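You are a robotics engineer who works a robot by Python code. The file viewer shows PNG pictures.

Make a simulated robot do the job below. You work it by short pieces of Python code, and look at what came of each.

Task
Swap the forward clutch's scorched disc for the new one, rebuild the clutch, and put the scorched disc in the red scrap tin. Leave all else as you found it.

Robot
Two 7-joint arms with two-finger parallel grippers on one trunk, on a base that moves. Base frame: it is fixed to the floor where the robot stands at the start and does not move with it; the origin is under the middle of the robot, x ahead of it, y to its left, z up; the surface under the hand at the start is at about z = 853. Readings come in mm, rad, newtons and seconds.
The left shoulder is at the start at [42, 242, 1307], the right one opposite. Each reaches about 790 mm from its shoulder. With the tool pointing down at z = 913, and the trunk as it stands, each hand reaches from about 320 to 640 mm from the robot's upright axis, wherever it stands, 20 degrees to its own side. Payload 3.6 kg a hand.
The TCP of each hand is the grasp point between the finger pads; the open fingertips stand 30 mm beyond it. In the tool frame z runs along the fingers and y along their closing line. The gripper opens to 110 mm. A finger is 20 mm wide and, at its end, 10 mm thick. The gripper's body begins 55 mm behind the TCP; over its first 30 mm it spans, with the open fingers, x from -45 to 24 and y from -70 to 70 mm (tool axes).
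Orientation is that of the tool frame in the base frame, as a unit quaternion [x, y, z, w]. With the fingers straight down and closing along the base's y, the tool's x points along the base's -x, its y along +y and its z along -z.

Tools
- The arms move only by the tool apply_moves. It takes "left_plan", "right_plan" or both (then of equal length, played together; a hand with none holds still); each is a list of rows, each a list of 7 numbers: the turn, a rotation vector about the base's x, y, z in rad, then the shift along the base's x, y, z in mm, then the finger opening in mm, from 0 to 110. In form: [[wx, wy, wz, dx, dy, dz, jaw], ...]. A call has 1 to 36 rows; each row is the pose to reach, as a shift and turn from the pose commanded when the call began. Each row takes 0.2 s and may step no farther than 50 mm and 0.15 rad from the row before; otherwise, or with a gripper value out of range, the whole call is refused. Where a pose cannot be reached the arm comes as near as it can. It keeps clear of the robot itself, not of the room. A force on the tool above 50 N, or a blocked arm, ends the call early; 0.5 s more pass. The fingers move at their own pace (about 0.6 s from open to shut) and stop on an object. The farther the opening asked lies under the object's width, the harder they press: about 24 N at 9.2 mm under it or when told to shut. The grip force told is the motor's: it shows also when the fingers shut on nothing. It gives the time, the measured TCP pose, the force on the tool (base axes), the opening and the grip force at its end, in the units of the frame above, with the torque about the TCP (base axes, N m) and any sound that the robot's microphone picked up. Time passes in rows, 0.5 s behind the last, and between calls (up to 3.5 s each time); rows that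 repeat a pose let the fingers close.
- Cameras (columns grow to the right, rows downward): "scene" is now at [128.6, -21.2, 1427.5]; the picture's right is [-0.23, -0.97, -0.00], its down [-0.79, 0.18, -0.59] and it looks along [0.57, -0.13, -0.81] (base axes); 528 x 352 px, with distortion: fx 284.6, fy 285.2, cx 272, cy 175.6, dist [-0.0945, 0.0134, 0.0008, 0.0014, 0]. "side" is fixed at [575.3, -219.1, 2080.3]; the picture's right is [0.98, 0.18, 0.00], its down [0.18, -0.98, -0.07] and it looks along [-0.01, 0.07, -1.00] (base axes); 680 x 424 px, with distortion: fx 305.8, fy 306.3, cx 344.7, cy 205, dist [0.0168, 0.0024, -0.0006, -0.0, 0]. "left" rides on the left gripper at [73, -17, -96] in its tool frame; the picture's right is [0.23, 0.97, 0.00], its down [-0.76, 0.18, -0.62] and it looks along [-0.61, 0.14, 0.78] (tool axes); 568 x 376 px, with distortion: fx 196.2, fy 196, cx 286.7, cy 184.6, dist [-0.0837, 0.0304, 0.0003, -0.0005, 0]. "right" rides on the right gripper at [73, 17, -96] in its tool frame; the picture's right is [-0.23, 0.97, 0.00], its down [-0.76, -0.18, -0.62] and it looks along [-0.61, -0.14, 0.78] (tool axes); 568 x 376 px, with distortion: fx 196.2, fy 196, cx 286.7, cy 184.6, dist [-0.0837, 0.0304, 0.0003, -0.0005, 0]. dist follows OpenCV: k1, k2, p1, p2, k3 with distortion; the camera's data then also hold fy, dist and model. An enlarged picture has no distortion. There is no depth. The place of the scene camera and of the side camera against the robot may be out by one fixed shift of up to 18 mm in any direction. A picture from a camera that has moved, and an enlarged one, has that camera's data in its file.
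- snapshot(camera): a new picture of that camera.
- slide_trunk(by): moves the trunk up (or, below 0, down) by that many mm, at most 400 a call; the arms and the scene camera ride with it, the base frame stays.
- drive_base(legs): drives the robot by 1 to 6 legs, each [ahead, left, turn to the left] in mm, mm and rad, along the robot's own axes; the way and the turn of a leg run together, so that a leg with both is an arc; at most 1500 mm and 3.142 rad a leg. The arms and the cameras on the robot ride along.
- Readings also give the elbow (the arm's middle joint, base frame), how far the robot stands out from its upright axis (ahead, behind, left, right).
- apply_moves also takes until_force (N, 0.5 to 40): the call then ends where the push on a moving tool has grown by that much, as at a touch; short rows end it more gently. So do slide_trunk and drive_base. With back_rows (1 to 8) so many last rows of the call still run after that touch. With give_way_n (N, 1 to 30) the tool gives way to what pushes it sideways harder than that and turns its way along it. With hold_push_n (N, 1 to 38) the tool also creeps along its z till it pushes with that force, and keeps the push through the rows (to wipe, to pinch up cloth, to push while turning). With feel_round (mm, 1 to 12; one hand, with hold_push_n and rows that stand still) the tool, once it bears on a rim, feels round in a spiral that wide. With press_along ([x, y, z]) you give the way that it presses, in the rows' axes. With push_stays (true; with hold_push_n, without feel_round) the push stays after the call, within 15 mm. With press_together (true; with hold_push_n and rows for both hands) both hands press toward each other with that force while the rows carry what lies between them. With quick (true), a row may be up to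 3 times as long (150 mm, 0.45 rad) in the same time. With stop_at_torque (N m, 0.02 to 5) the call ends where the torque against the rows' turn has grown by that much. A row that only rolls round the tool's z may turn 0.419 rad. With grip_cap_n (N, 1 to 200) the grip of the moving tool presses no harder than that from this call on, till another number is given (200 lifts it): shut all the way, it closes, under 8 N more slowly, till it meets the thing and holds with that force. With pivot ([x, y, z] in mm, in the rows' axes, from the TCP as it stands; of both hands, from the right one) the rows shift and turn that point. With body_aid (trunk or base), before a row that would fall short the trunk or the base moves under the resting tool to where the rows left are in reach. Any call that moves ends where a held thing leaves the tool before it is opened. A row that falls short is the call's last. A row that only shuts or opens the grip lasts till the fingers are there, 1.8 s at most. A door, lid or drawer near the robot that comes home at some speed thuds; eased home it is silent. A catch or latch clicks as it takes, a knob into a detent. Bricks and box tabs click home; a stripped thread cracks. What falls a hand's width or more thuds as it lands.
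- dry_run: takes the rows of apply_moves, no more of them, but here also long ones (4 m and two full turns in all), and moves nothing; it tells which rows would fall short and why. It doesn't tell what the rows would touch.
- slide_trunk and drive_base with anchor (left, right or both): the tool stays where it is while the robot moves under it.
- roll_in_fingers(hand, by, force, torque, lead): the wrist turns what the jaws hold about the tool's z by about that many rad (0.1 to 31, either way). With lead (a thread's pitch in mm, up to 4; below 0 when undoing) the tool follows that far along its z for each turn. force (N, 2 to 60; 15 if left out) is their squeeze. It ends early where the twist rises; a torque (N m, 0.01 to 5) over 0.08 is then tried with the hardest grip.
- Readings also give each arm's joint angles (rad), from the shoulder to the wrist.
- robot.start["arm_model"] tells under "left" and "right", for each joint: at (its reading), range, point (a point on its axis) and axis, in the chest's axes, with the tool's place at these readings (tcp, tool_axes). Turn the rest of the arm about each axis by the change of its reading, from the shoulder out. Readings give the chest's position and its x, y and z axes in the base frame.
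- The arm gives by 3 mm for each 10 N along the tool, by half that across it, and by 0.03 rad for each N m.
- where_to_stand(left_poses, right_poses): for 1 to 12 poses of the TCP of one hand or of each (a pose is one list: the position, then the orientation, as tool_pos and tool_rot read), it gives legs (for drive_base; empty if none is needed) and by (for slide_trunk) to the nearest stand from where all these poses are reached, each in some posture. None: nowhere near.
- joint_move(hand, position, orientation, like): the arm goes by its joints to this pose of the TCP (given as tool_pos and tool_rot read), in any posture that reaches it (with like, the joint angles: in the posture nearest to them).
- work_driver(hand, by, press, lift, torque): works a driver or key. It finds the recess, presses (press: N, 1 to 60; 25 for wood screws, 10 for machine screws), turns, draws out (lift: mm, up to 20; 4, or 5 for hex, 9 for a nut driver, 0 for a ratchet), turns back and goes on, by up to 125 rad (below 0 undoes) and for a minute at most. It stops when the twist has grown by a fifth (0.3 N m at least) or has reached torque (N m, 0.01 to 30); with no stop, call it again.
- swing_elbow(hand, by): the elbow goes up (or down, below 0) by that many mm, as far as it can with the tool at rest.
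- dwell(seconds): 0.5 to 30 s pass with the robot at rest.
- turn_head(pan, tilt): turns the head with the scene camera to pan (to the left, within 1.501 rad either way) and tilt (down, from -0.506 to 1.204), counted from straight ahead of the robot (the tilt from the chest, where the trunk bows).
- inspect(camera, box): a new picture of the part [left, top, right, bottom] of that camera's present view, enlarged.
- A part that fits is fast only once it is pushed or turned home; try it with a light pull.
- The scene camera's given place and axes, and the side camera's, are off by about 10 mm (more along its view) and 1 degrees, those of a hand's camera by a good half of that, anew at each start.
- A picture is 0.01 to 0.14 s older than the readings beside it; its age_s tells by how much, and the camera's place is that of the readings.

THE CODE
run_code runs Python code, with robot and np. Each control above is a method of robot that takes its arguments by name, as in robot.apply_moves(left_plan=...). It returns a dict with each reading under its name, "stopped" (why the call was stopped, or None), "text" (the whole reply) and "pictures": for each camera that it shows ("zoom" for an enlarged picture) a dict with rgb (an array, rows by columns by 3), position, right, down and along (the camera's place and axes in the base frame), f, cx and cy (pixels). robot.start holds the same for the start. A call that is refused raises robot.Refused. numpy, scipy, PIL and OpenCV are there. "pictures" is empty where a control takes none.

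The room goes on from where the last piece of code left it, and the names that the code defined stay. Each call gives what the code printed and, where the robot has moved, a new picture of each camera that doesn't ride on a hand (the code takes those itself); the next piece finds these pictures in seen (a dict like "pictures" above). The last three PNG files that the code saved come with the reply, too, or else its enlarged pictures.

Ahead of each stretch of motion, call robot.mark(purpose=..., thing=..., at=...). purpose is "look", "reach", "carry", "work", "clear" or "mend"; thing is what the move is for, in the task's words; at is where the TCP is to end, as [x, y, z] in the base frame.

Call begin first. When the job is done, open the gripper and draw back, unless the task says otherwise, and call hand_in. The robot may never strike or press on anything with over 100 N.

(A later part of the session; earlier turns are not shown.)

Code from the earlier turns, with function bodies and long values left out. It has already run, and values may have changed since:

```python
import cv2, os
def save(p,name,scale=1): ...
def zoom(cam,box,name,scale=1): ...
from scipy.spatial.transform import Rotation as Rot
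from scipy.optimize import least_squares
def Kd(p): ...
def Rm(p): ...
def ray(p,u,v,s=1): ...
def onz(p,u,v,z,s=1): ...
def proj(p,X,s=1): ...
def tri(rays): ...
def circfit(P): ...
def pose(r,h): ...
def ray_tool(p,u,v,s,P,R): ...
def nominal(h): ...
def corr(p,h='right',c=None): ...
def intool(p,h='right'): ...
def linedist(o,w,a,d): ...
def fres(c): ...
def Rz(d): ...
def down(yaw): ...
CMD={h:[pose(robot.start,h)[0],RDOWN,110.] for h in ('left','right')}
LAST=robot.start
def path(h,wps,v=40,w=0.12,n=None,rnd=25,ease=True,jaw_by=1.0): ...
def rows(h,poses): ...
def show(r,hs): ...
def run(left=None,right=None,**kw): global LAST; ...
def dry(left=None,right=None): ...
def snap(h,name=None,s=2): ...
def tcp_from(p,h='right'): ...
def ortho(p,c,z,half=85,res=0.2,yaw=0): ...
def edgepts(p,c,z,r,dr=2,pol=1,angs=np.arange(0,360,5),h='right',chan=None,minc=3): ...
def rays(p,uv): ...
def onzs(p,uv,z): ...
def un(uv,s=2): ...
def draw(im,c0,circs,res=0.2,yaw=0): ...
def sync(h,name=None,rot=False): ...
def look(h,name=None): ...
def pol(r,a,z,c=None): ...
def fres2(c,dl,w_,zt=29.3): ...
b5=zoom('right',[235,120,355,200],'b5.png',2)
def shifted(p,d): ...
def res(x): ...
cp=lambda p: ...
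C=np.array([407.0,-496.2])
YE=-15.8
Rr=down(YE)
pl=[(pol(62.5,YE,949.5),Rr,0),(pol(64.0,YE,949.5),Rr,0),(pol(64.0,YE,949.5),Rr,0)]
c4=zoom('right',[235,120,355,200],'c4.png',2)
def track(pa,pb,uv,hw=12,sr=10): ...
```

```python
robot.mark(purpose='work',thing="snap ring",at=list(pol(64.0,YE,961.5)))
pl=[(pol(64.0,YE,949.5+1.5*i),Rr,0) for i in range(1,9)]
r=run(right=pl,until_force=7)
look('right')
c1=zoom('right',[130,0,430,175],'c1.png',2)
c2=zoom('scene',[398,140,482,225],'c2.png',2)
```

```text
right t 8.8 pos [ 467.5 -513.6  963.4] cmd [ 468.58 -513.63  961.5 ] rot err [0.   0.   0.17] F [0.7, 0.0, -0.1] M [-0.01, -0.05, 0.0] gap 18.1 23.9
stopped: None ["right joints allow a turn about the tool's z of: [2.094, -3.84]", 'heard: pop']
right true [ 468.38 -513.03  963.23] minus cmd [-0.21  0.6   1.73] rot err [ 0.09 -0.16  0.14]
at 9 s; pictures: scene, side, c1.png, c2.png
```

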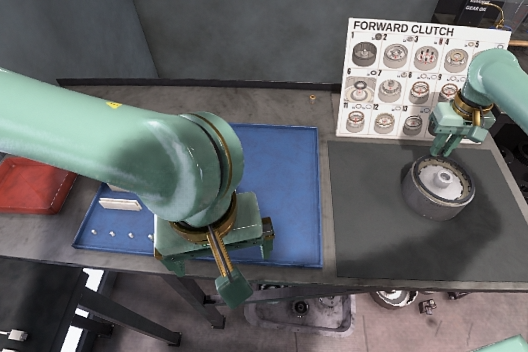

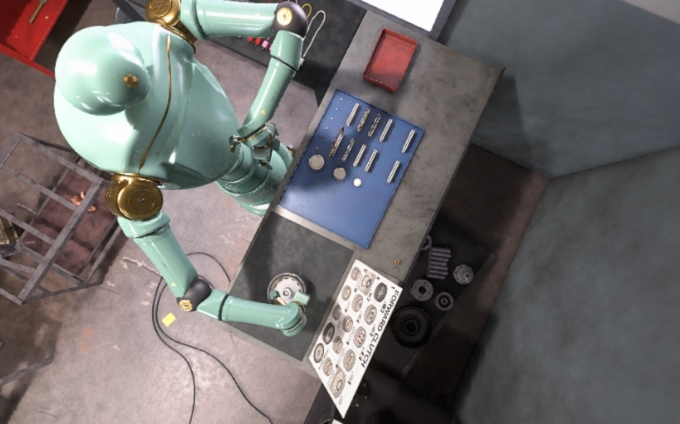

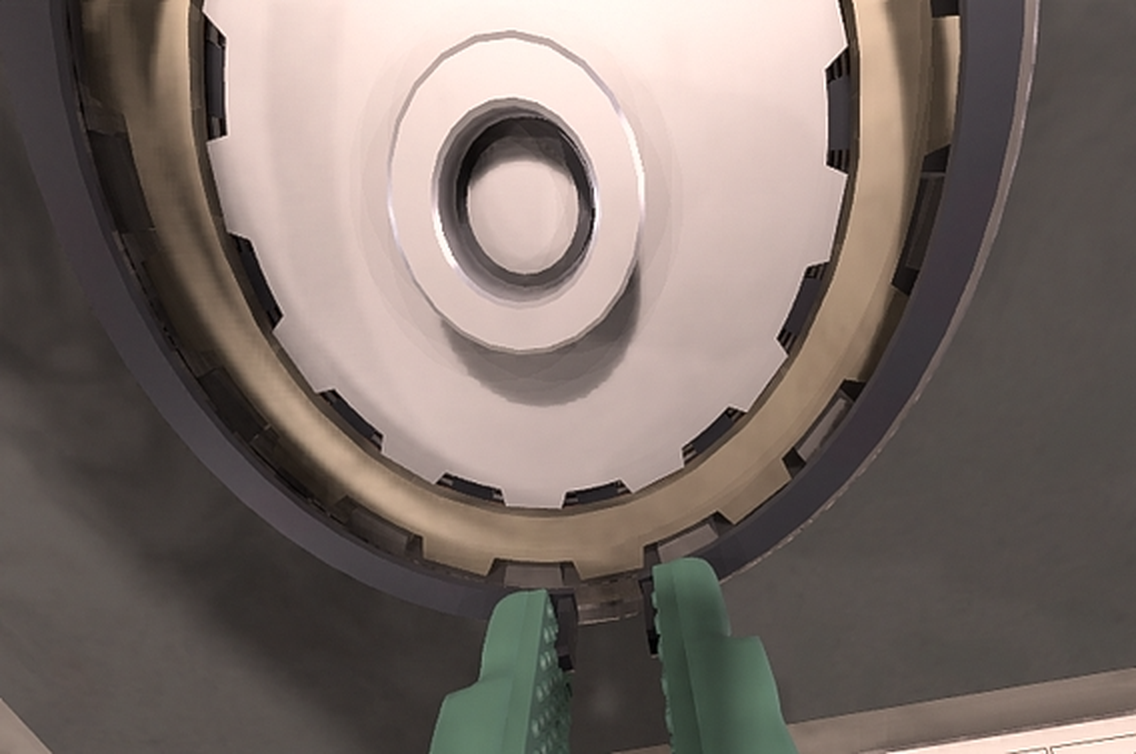

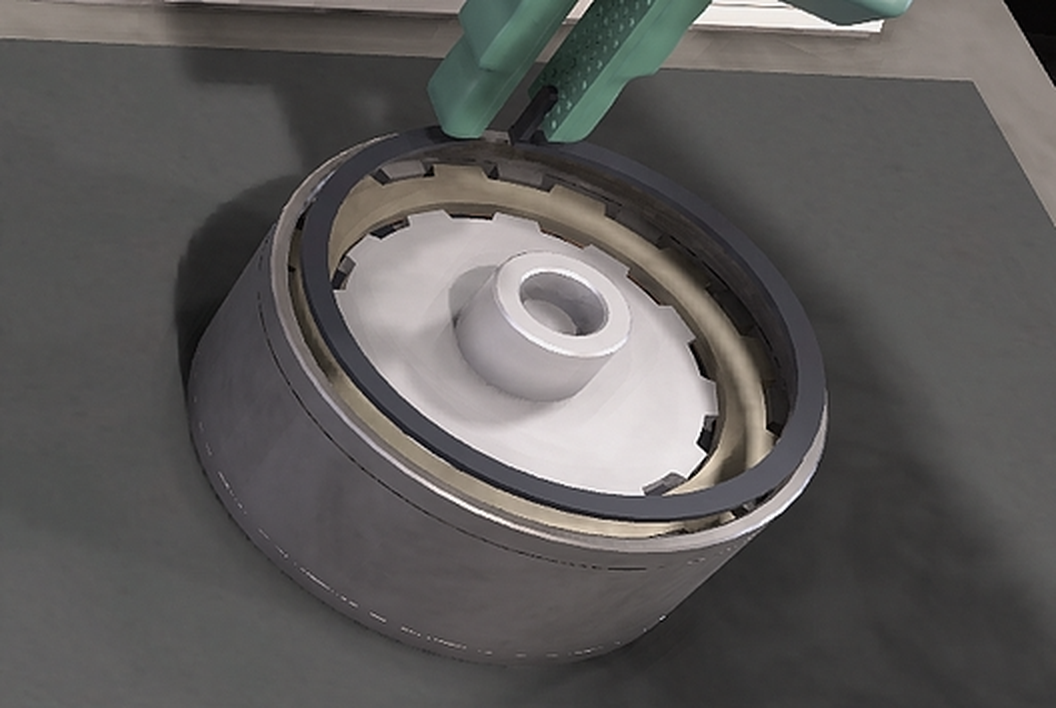

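```python
TY=-15.5
def UV(u,v,z=None):
    a=np.radians(TY); p=[C[0]+u*np.cos(a)-v*np.sin(a),C[1]+u*np.sin(a)+v*np.cos(a)]
    return np.array(p+([z] if z is not None else []))
sd=zoom('side',[200,10,520,400],'sd.png')
sd=shifted(sd,np.array([2.3,-0.2,0]))
im=ortho(sd,UV(0,350),856,half=650,res=1.0,yaw=TY)
for k in range(-300,1001,100):
    x=int(650+350-k); cv2.line(im,(x,350),(x,950),(255,255,0),1); cv2.putText(im,str(k),(x+2,365),0,0.45,(255,255,0),1)
for k in range(-300,301,100):
    y=650-k; cv2.line(im,(0,y),(1300,y),(255,255,0),1); cv2.putText(im,str(k),(2,y-3),0,0.45,(255,255,0),1)
save(im[340:960],'map.png')
c6=zoom('scene',[415,150,470,195],'c6.png',2)
c7=zoom('side',[266,268,310,314],'c7.png',2)
```

```text
at 9 s; pictures: map.png, c6.png, c7.png
```

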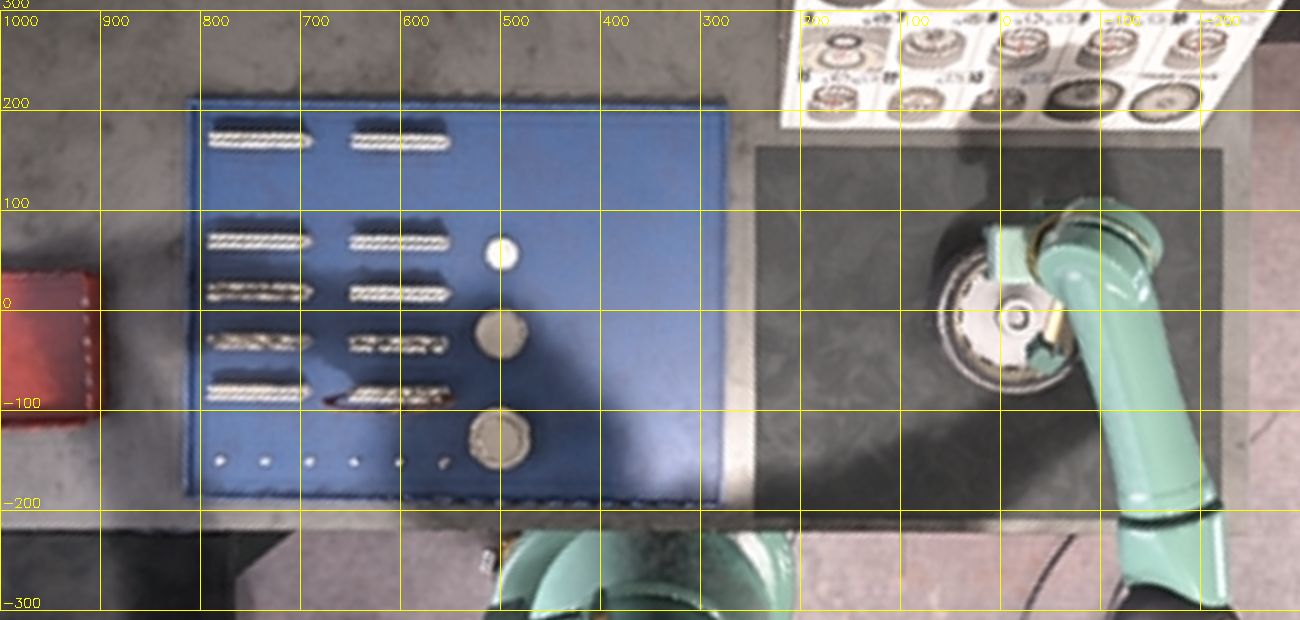

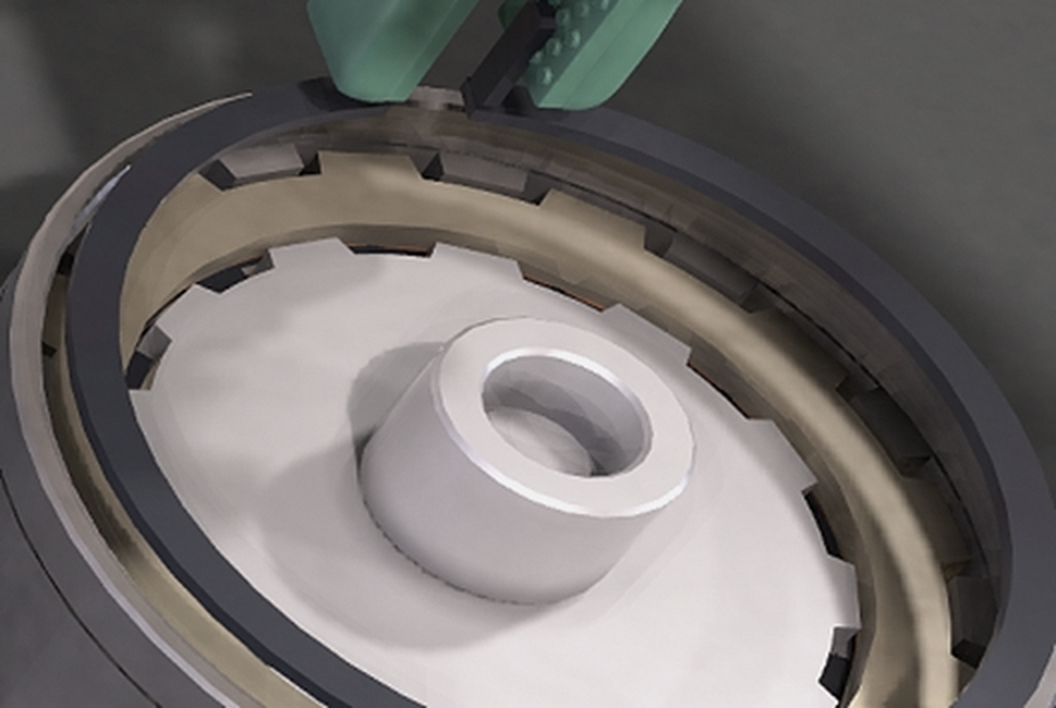

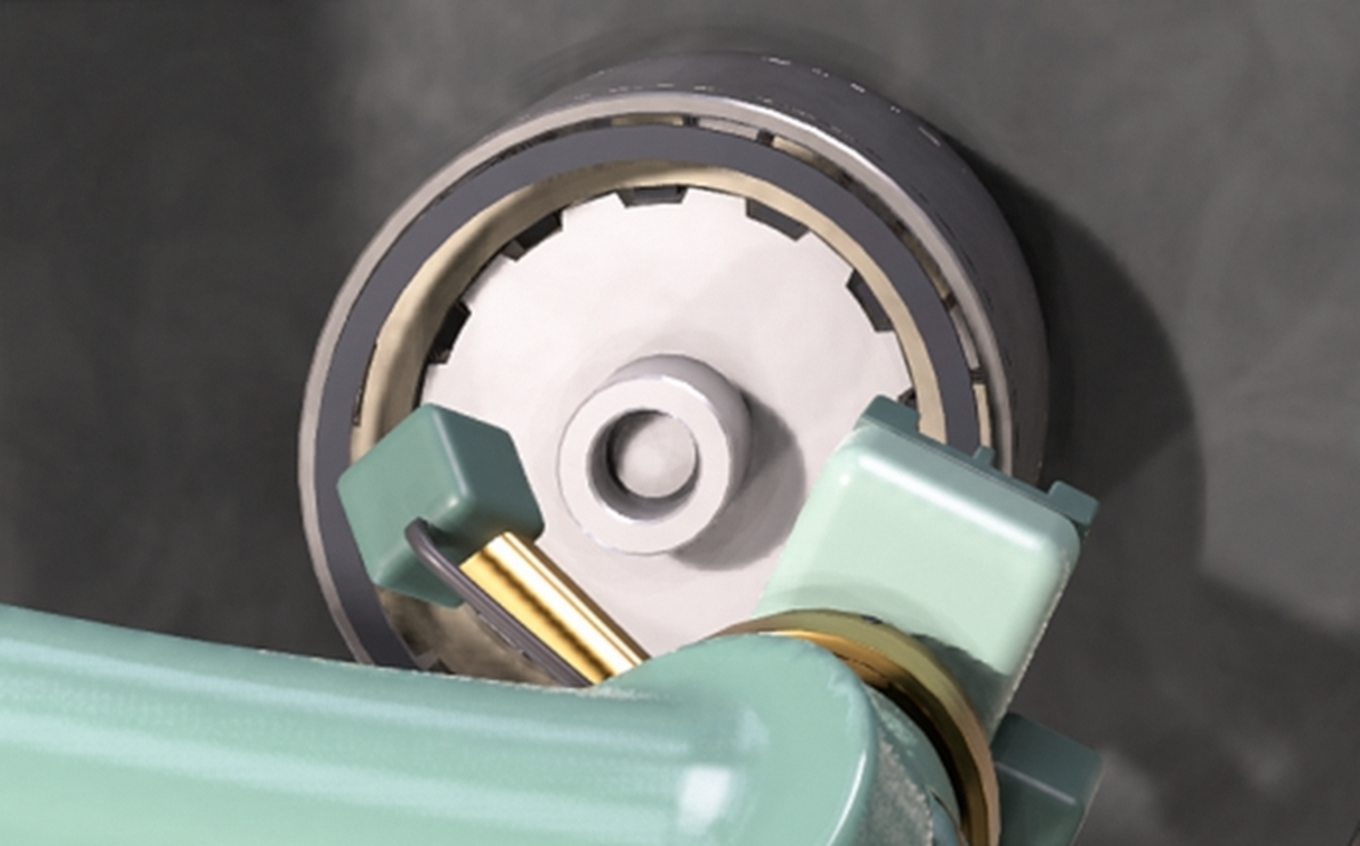

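```python
def est(h,r=None,g=0.35,p=None):
    """nudge the tracked command toward the mean of the two noisy readings (free air only)"""
    r=LAST if r is None else r
    p=snap(h) if p is None else p
    m=(tcp_from(p,h)[0]+np.array(r[h+'_tool_pos']))/2
    e=m-CMD[h][0]; CMD[h][0]=CMD[h][0]+g*e
    print('est',h,m,'err',e,'-> cmd',CMD[h][0]); return p
def now(h,r=None):
    r=LAST if r is None else r
    return (tcp_from(snap(h),h)[0]+np.array(r[h+'_tool_pos']))/2
est('right',g=0.7)
RING_OUT=CMD['right'][0].copy()
RP=UV(-41,-140)
robot.mark(purpose='carry',thing='snap ring',at=[*RP,898])
p0=CMD['right'][0]
pl=path('right',[([p0[0],p0[1],992],None,None),([*UV(-41,-140),985],None,None),([*RP,905],None,None)],v=38,rnd=22)
dry(right=pl)
r=run(right=pl)
def touch(h,d,f=3,step=2.0,jaw=None,dirv=(0,0,-1),**kw):
    P,R,J=CMD[h]; n=int(np.ceil(d/step)); J=J if jaw is None else jaw
    pl=[(P+np.array(dirv)*d*(i+1)/n,R,J) for i in range(n)]
    r=run(**{h:pl},until_force=f,**kw)
    if r['stopped']:
        CMD[h][0]=now(h,r); CMD[h][1]=R
        print('touch at',CMD[h][0])
    return r
r=touch('right',12,f=2.5)
c2=zoom('scene',[398,140,528,290],'c2.png',2)
snap('right','p.png');
```

```text
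est right [ 467.94 -513.31  963.32] err [-0.64  0.31  1.82] -> cmd [ 468.13 -513.41  962.77]
every row is in reach
right t 11.0 pos [ 328.7 -621.   905.8] cmd [ 330.08 -620.15  905.  ] rot err [-0.02 -0.11  0.17] F [0.6, 0.2, -0.2] M [-0.02, 0.01, -0.02] gap 18.1 23.6
stopped: None ["right joints allow a turn about the tool's z of: [2.443, -3.491]"]
right t 12.6 pos [ 330.1 -619.9  892.8] cmd [ 330.08 -620.15  893.  ] rot err [-0.11  0.02  0.17] F [0.8, -0.5, -0.8] M [-0.02, -0.03, 0.01] gap 18.1 23.8
stopped: None ["right joints allow a turn about the tool's z of: [2.443, -3.316]"]
at 13 s; pictures: scene, side, c2.png, p.png
```

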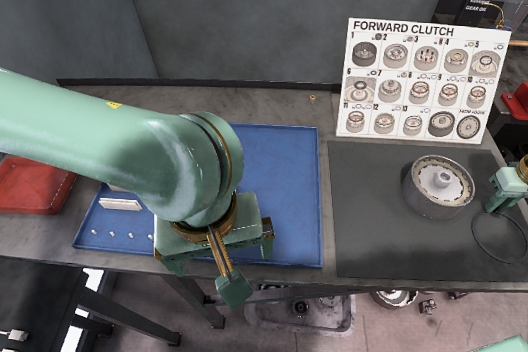

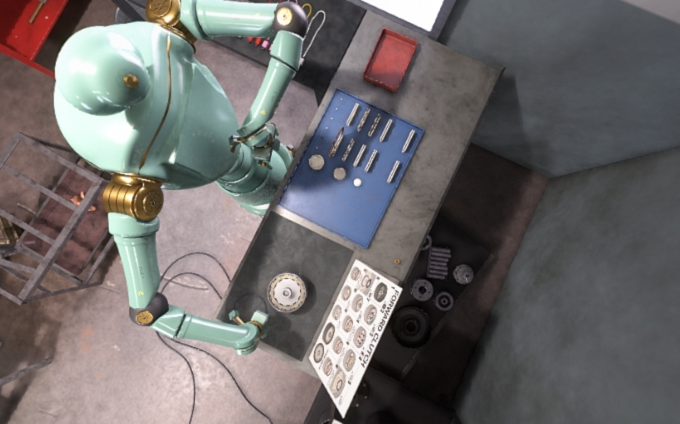

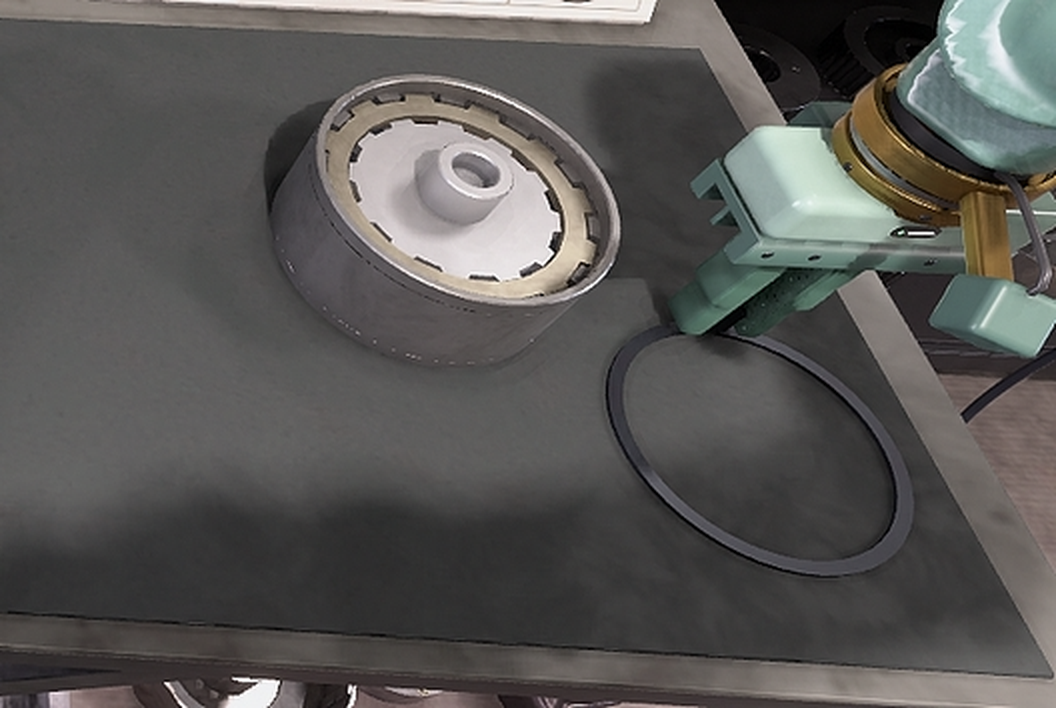

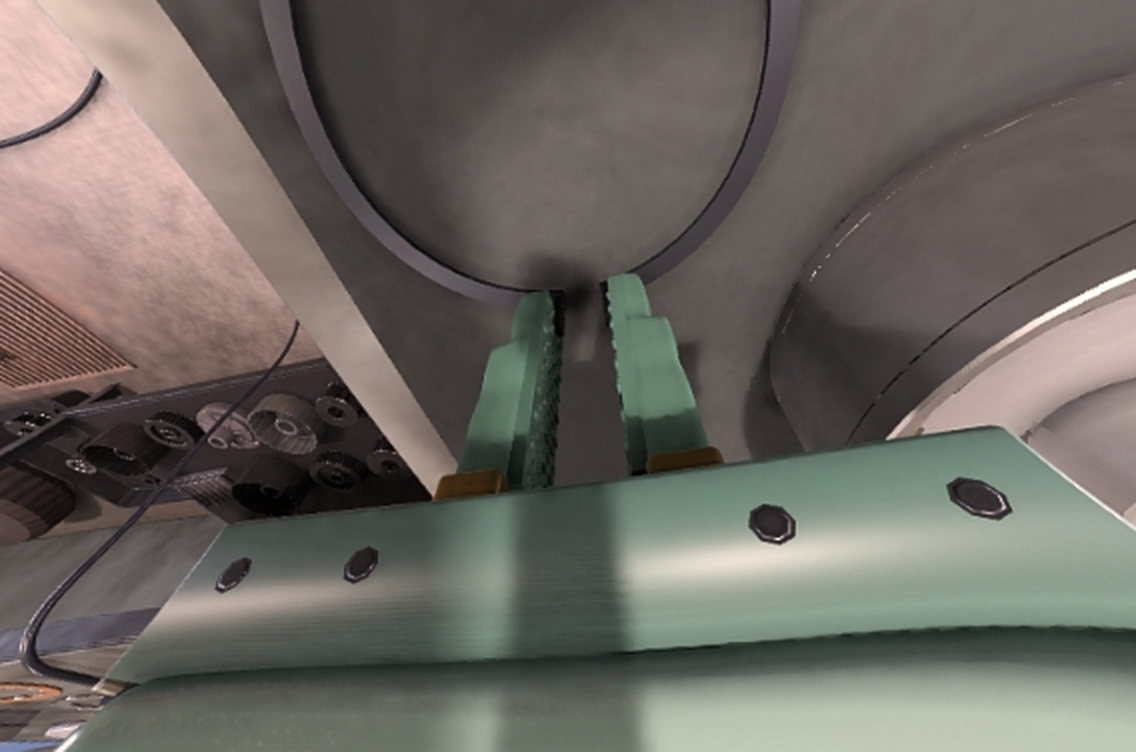

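```python
r=touch('right',8,f=2.0,step=1.5)
look('right')
c2=zoom('scene',[460,195,528,275],'c2.png',2)
```

```text
right t 13.7 pos [ 330.5 -620.2  892.6] cmd [ 330.5 -620.2  892.6] rot err [0. 0. 0.] F [0.0, 0.5, -0.5] M [0.0, -0.02, 0.01] gap 18.1 23.8
stopped: stopped in row 3 (right hand): the force on the tool changed by as much as was asked; the commanded pose now lies on the row's line, as far along as the tool got ["right joints allow a turn about the tool's z of: [2.443, -3.316]", "stopped in row 3 (right hand): the force on the tool changed by as much as was asked; the commanded pose now lies on the row's line, as far along as the tool got"]
touch at [ 330.4  -620.36  892.94]
right true [ 330.29 -620.52  893.28] minus cmd [-0.1  -0.16  0.34] rot err [ 0.05 -0.1   0.03]
at 14 s; pictures: scene, side, c2.png
```

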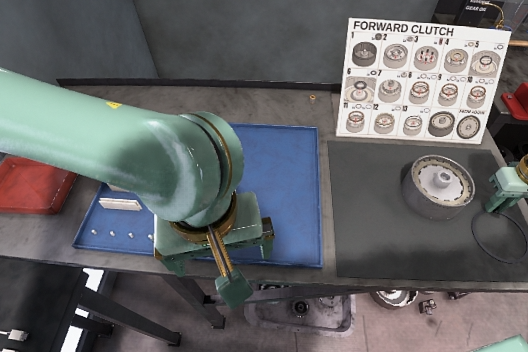

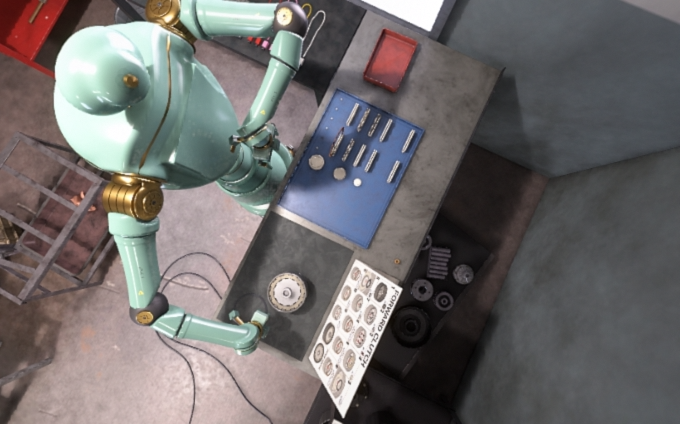

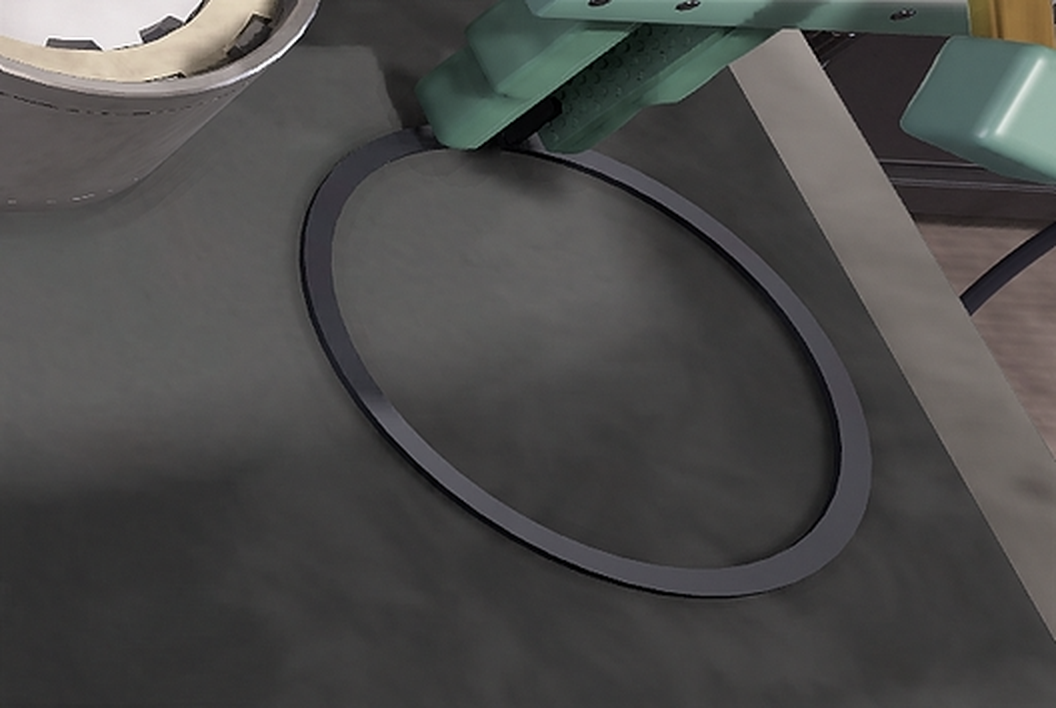

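```python
RING_SET=CMD['right'][0].copy(); ZM=850.3
p0=CMD['right'][0]; Rr=down(YE)
robot.mark(purpose='clear',thing='snap ring',at=[p0[0],p0[1],930])
r=run(right=[(p0,Rr,30),(p0+[0,0,8],Rr,32)]+[(p0+[0,0,37],Rr,36)])
robot.mark(purpose='reach',thing="clutch hub",at=[*C,940])
pl=path('right',[([p0[0]+5,p0[1]+5,985],None,45),([*C,985],None,52),([*C,940],None,52)],v=36,rnd=20)
r=run(right=pl)
est('right')
h1=zoom('right',[130,20,440,230],'h1.png',2)
c2=zoom('scene',[398,140,528,290],'c2.png',2)
```

```text
right t 15.1 pos [ 327.6 -620.7  930.3] cmd [ 330.4  -620.36  929.94] rot err [-0.11  0.02  0.17] F [-0.4, 0.3, -0.2] M [0.0, 0.01, 0.0] gap 36.1 0.1
stopped: None ["right joints allow a turn about the tool's z of: [2.443, -3.491]"]
right t 17.0 pos [ 403.3 -494.8  939.6] cmd [ 407.  -496.2  940. ] rot err [-0.2   0.26  0.17] F [0.7, -0.3, 0.3] M [0.04, 0.01, 0.02] gap 52.1 0.0
stopped: None ["right joints allow a turn about the tool's z of: [1.92, -4.014]"]
est right [ 404.26 -495.69  939.73] err [-2.74  0.51 -0.27] -> cmd [ 406.04 -496.02  939.91]
at 17 s; pictures: scene, side, h1.png, c2.png
```

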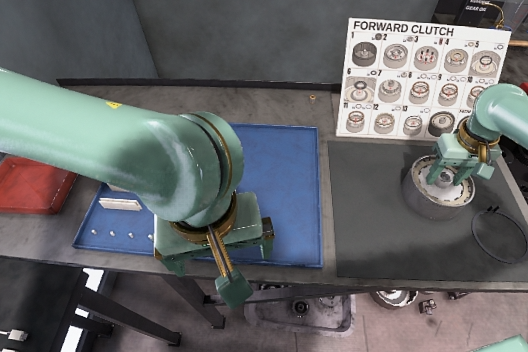

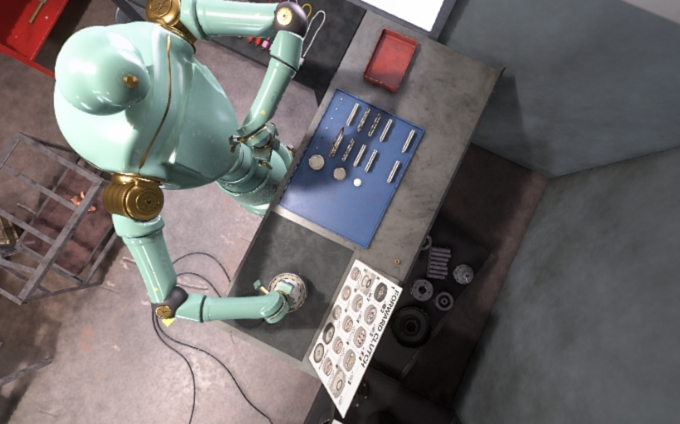

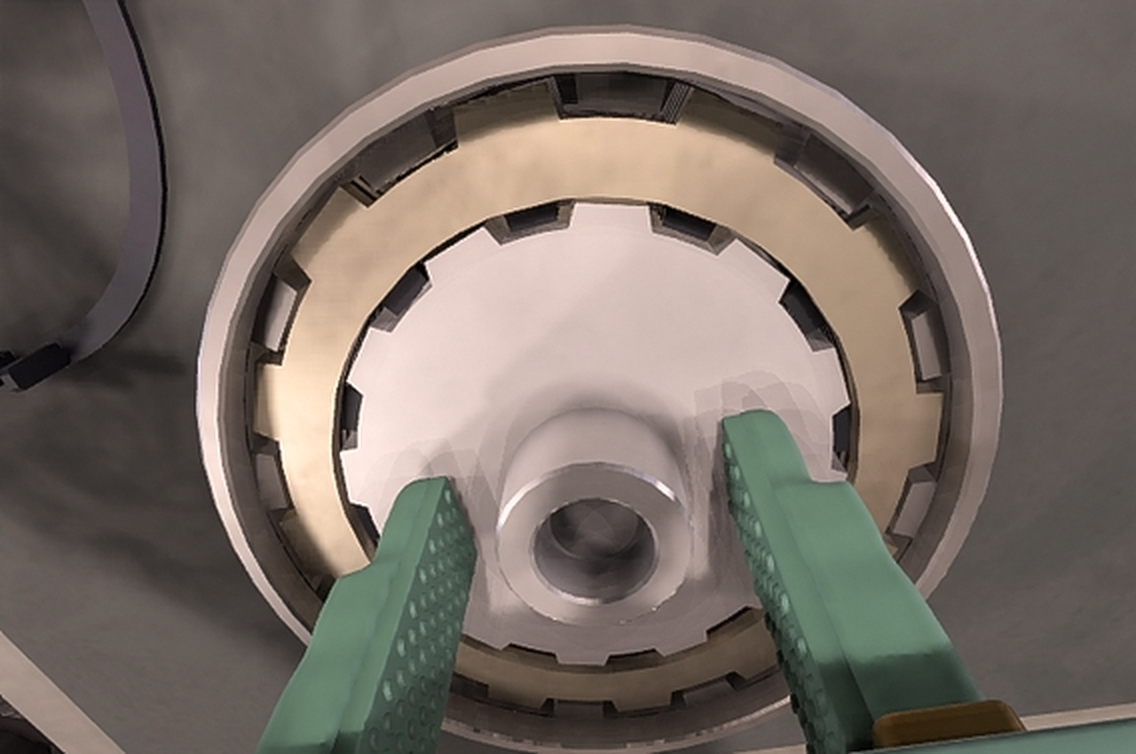

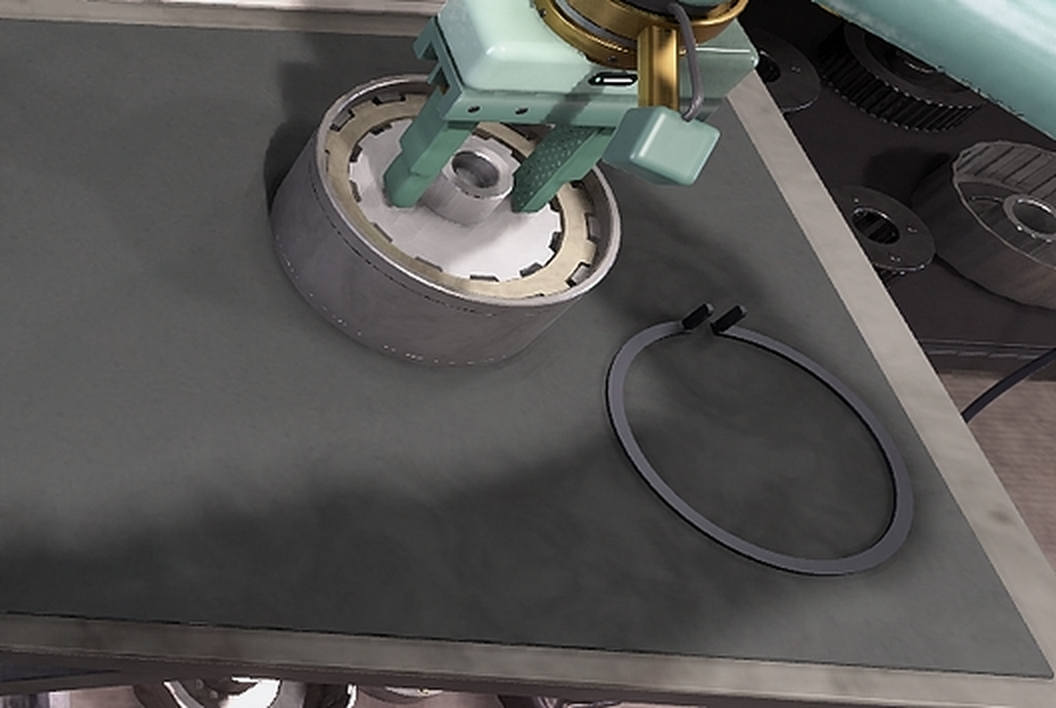

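```python
def atpose(p,P,R,h='right'):
    """picture with the calibrated camera, placed at a given TCP pose"""
    q=corr(intool(p,h),h); q['position']=np.array(P)+R.apply(q['position'])
    for k in ('right','down','along'): q[k]=R.apply(q[k])
    return q
def best(p,h='right',P=None):
    Pc,Rc=tcp_from(p,h); Pr,Rr_=pose(LAST,h)
    R=Rot.concatenate([Rc,Rr_]).mean()
    return atpose(p,(Pc+Pr)/2 if P is None else P,R,h)
def fitc(q,c,z,r,dr=2,pol_=1,angs=np.arange(0,360,4),chan=None,minc=3,fixr=False):
    uv=edgepts(q,c,z,r,dr,pol_,angs,h=None,chan=chan,minc=minc); X=onzs(q,uv,z)[:,:2]
    s=least_squares(lambda x:np.r_[np.linalg.norm(X-x[:2],axis=1)-x[2],(x[2]-r)*(30 if fixr else 0.001)],[c[0],c[1],r],loss='cauchy',f_scale=0.2)
    return s.x,len(X),round(float(np.median(np.abs(s.fun))),2)
def polar(q,c,z,r0=42,r1=74,res=0.2,a0=0,a1=360,da=0.2):
    A,Rr_=np.meshgrid(np.radians(np.arange(a0,a1,da)),np.arange(r1,r0,-res))
    X=np.c_[c[0]+(Rr_*np.cos(A)).ravel(),c[1]+(Rr_*np.sin(A)).ravel(),np.full(A.size,z)]
    uv=proj(q,X).astype('f4')
    im=cv2.remap(q['rgb'],uv[:,0].reshape(A.shape),uv[:,1].reshape(A.shape),cv2.INTER_CUBIC)
    return im
def ticks(im,a0=0,a1=360,da=0.2,step=15):
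    bar=np.zeros((22,im.shape[1],3),'u1')
    for a in range(int(np.ceil(a0/5)*5),int(a1),5):
        x=int(round((a-a0)/da)); cv2.line(bar,(x,0),(x,8 if a%step==0 else 4),(255,255,0),1)
        if a%step==0: cv2.putText(bar,str(a),(x-8,20),0,0.4,(255,255,0),1)
    return np.vstack([im,bar])
qh=best(h1); Pn=now('right')
print('tcp',Pn)
print('plate inner',fitc(qh,C,906.4,52.5,2,1,chan=(1,0,-1)))
print('rim outer',fitc(qh,C,918.3,72.3,2,-1))
print('boss',circfit(onzs(qh,un([(497,530),(594,463),(692,535),(596,625),(525,482),(668,485),(528,600),(662,602)]),928.2)))
o=draw(ortho(qh,C,906.4,half=76,res=0.15),C,[(C,52.5,(0,255,0)),(C,63,(0,255,0))],res=0.15); save(o,'o1.png')
save(np.vstack([ticks(polar(qh,C,906.4,a0=60,a1=300,da=0.15),60,300,0.15),ticks(polar(qh,C,900,a0=60,a1=300,da=0.15),60,300,0.15)]),'o2.png')
```

```text
tcp [ 404.26 -495.69  939.73]
plate inner (array([ 406.87, -496.58,   53.22]), 69, 0.16)
rim outer (array([ 406.49, -496.04,   72.64]), 73, 0.15)
boss (array([ 406.13, -496.31]), np.float64(17.8768552943209), np.float64(0.5623634601262779))
at 17 s; pictures: o1.png, o2.png
```

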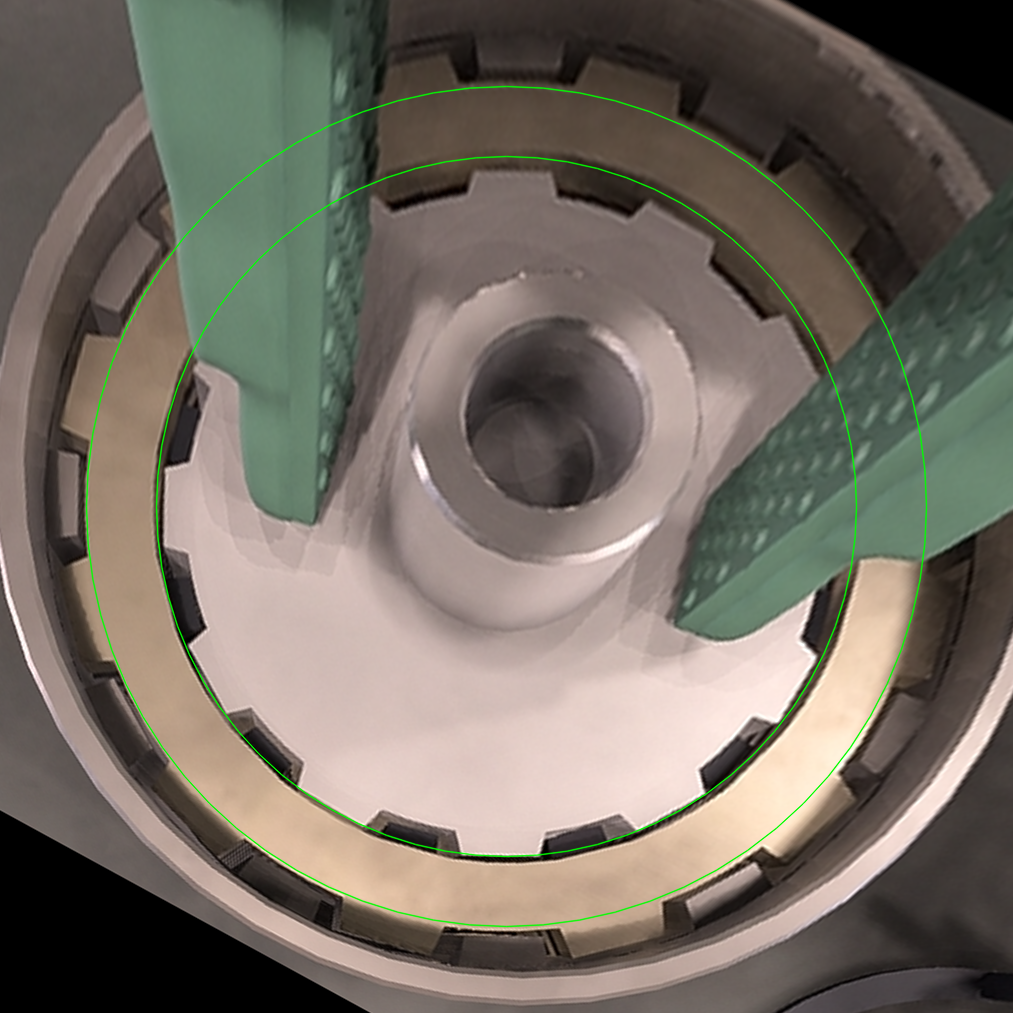

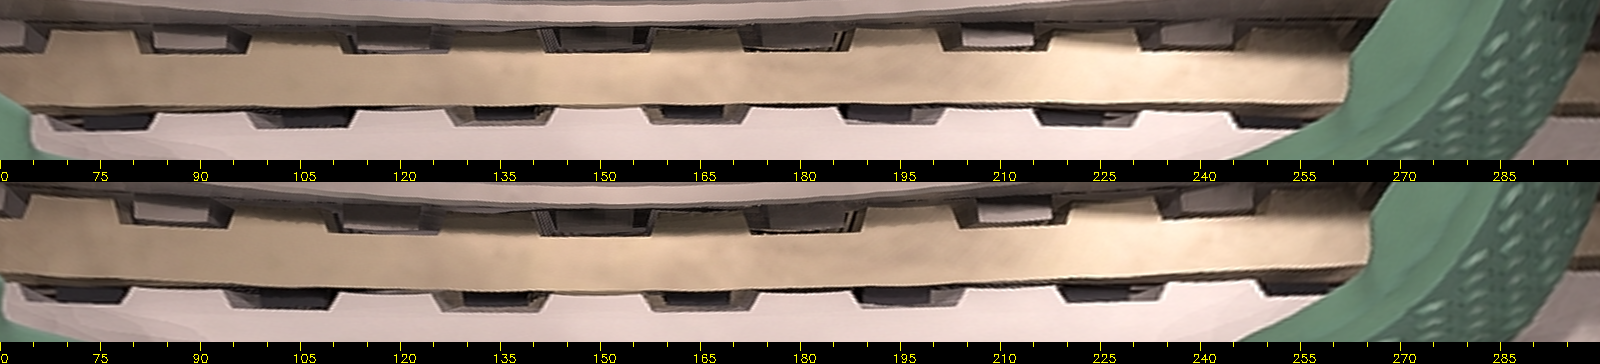

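```python
CMD['right'][0]=np.array([404.6,-495.7,939.8])
robot.mark(purpose='reach',thing="clutch hub",at=[*C,939.5])
g=np.array([*C,939.5])
r=run(right=[(g,Rr,46),(g,Rr,38),(g,Rr,0)])
robot.mark(purpose='carry',thing="clutch hub",at=[*C,990])
HUB_GRIP=now('right'); print(HUB_GRIP)
h2=zoom('right',[130,20,440,230],'h2.png',2)
r=run(right=[(g+[0,0,5*i],Rr,0) for i in range(1,11)],until_force=14)
look('right')
h3=zoom('right',[130,20,440,230],'h3.png',2)
c2=zoom('scene',[398,120,490,225],'c2.png',2)
```

```text
right t 18.0 pos [ 407.3 -496.3  939.4] cmd [ 407.  -496.2  939.5] rot err [-0.08  0.24  0.17] F [-1.4, -0.3, -0.3] M [0.04, -0.02, 0.0] gap 35.8 23.9
stopped: None ["right joints allow a turn about the tool's z of: [1.92, -3.84]"]
[ 408.06 -496.22  938.9 ]
right t 20.4 pos [ 407.8 -499.2  989.9] cmd [ 407.  -496.2  989.5] rot err [-0.08  0.24  0.17] F [0.7, 0.3, -6.3] M [-0.03, -0.05, -0.01] gap 35.7 24.3
stopped: None ["right joints allow a turn about the tool's z of: [1.92, -4.189]"]
right true [ 407.43 -497.15  989.54] minus cmd [ 0.43 -0.95  0.04] rot err [-0.08  0.18  0.19]
at 20 s; pictures: scene, side, h2.png, h3.png, c2.png
```

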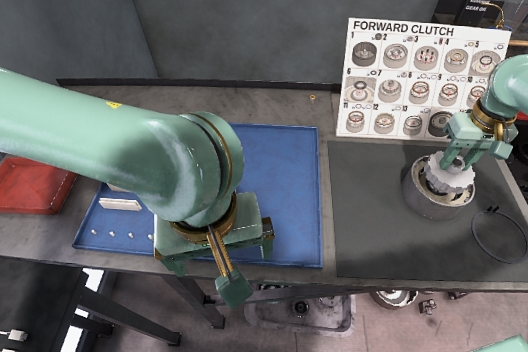

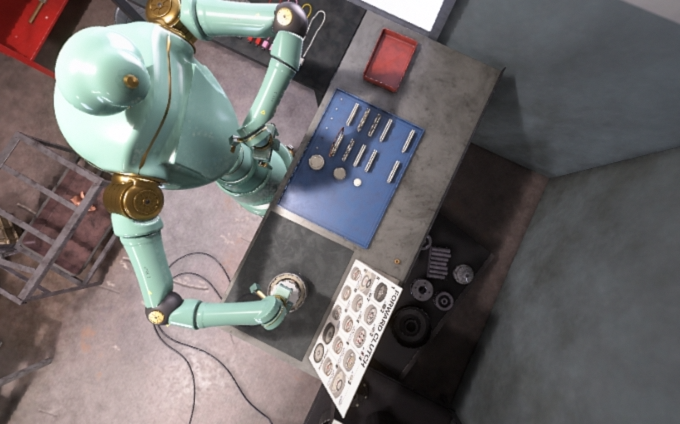

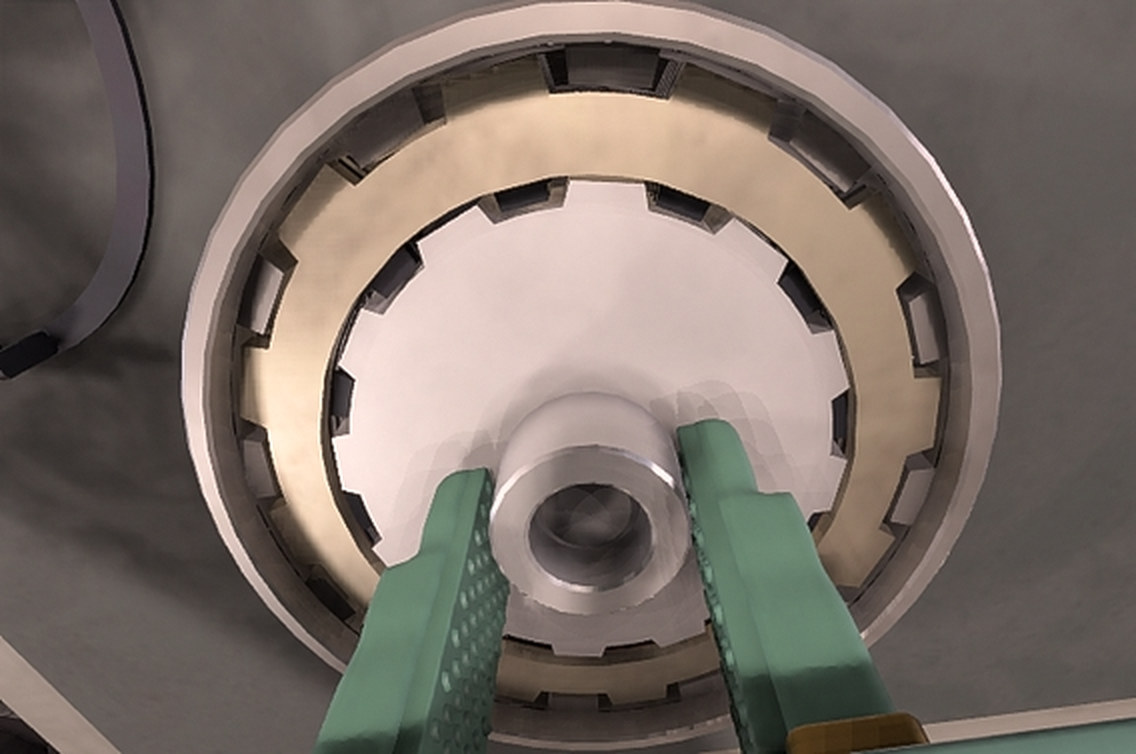

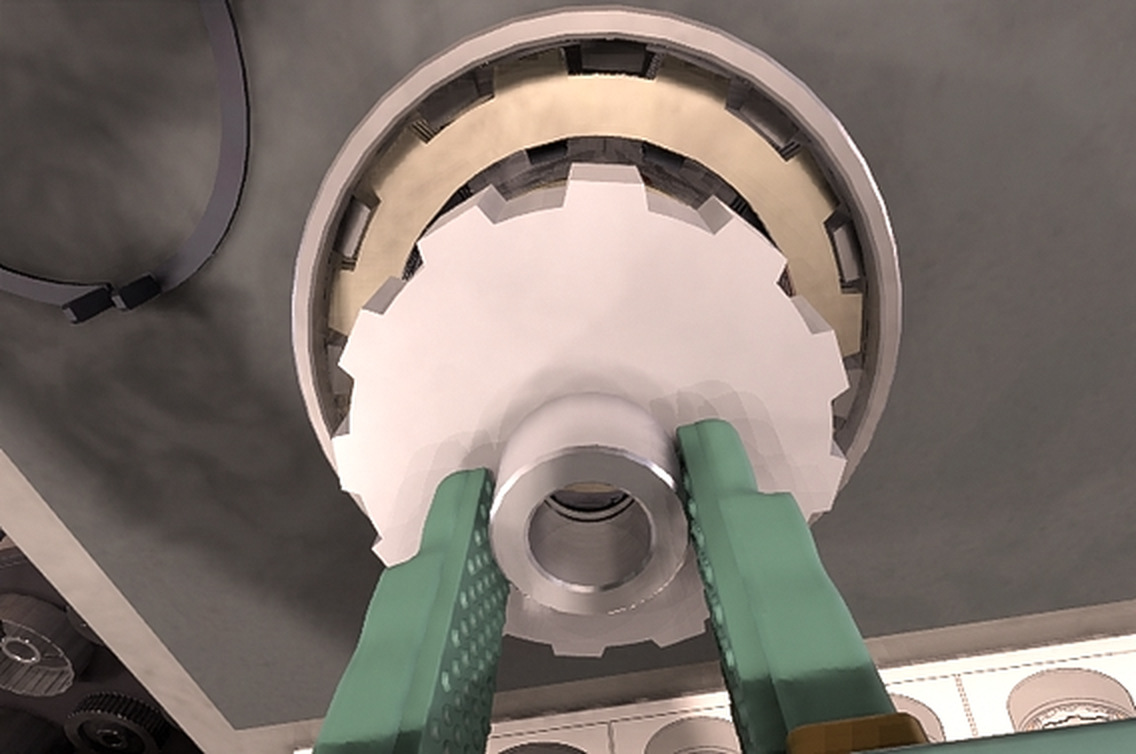

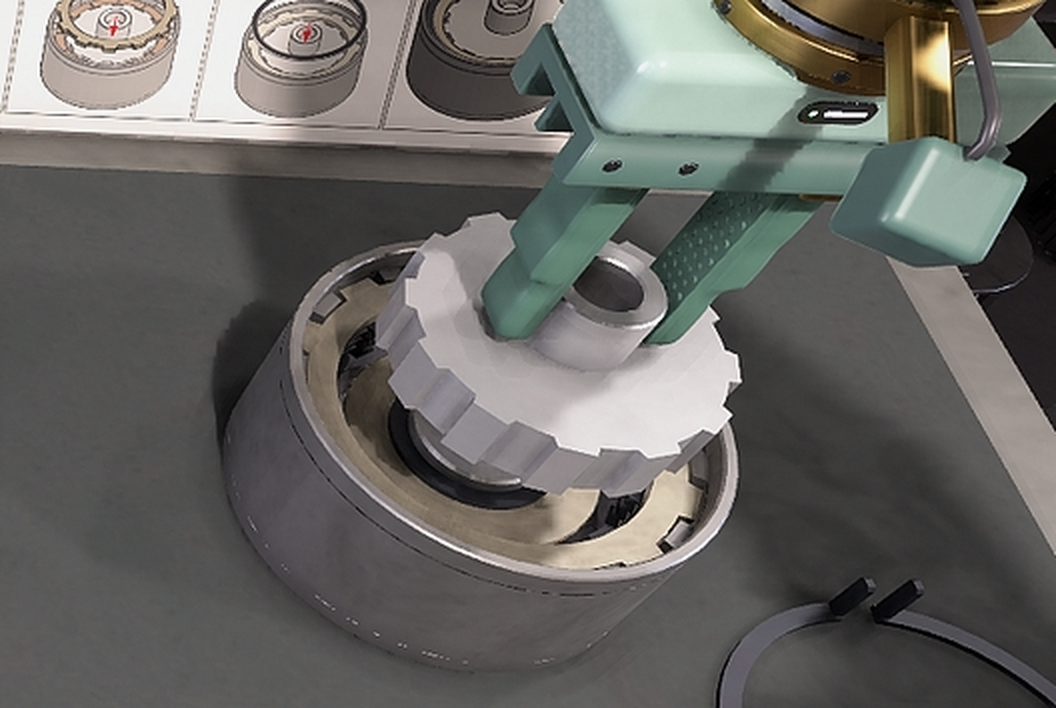

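```python
X=onz(c2,558,445,956.5,2); o,w=ray(c2,527,487,2)
t=np.dot(X[:2]-o[:2],w[:2])/np.dot(w[:2],w[:2]); print('hub skirt',956.5-(o+w*t)[2])
hh=956.5-(o+w*t)[2]
assert 14<hh<30
HP=UV(75,165)
robot.mark(purpose='carry',thing="clutch hub",at=[*HP,ZM+hh+33])
p0=CMD['right'][0]
pl=path('right',[([*UV(25,55),996],None,None),([*HP,988],None,None),([*HP,ZM+hh+33+7],None,None)],v=36,rnd=20)
dry(right=pl)
r=run(right=pl)
r=touch('right',14,f=4,step=2.5)
c2=zoom('scene',[398,145,482,222],'c2.png',2)
c3=zoom('scene',[410,152,465,200],'c3.png',2)
c4=zoom('side',[266,268,310,314],'c4.png',2)
```

```text
hub skirt 22.228422666116558
every row is in reach
right t 22.7 pos [ 524.7 -357.5  914.6] cmd [ 523.37 -357.24  912.53] rot err [-0.08  0.24  0.17] F [-0.3, -0.6, -5.3] M [-0.02, 0.0, -0.02] gap 35.7 23.7
stopped: None ["right joints allow a turn about the tool's z of: [1.92, -4.014]"]
right t 23.8 pos [ 523.3 -357.7  908.8] cmd [ 523.3 -357.7  908.8] rot err [0. 0. 0.] F [0.9, 0.5, -6.1] M [-0.02, -0.01, 0.03] gap 35.7 23.6
stopped: stopped in row 3 (right hand): the force on the tool changed by as much as was asked; the commanded pose now lies on the row's line, as far along as the tool got ["right joints allow a turn about the tool's z of: [1.92, -4.014]", "stopped in row 3 (right hand): the force on the tool changed by as much as was asked; the commanded pose now lies on the row's line, as far along as the tool got"]
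touch at [ 524.28 -358.01  909.01]
at 24 s; pictures: scene, side, c2.png, c3.png, c4.png
```

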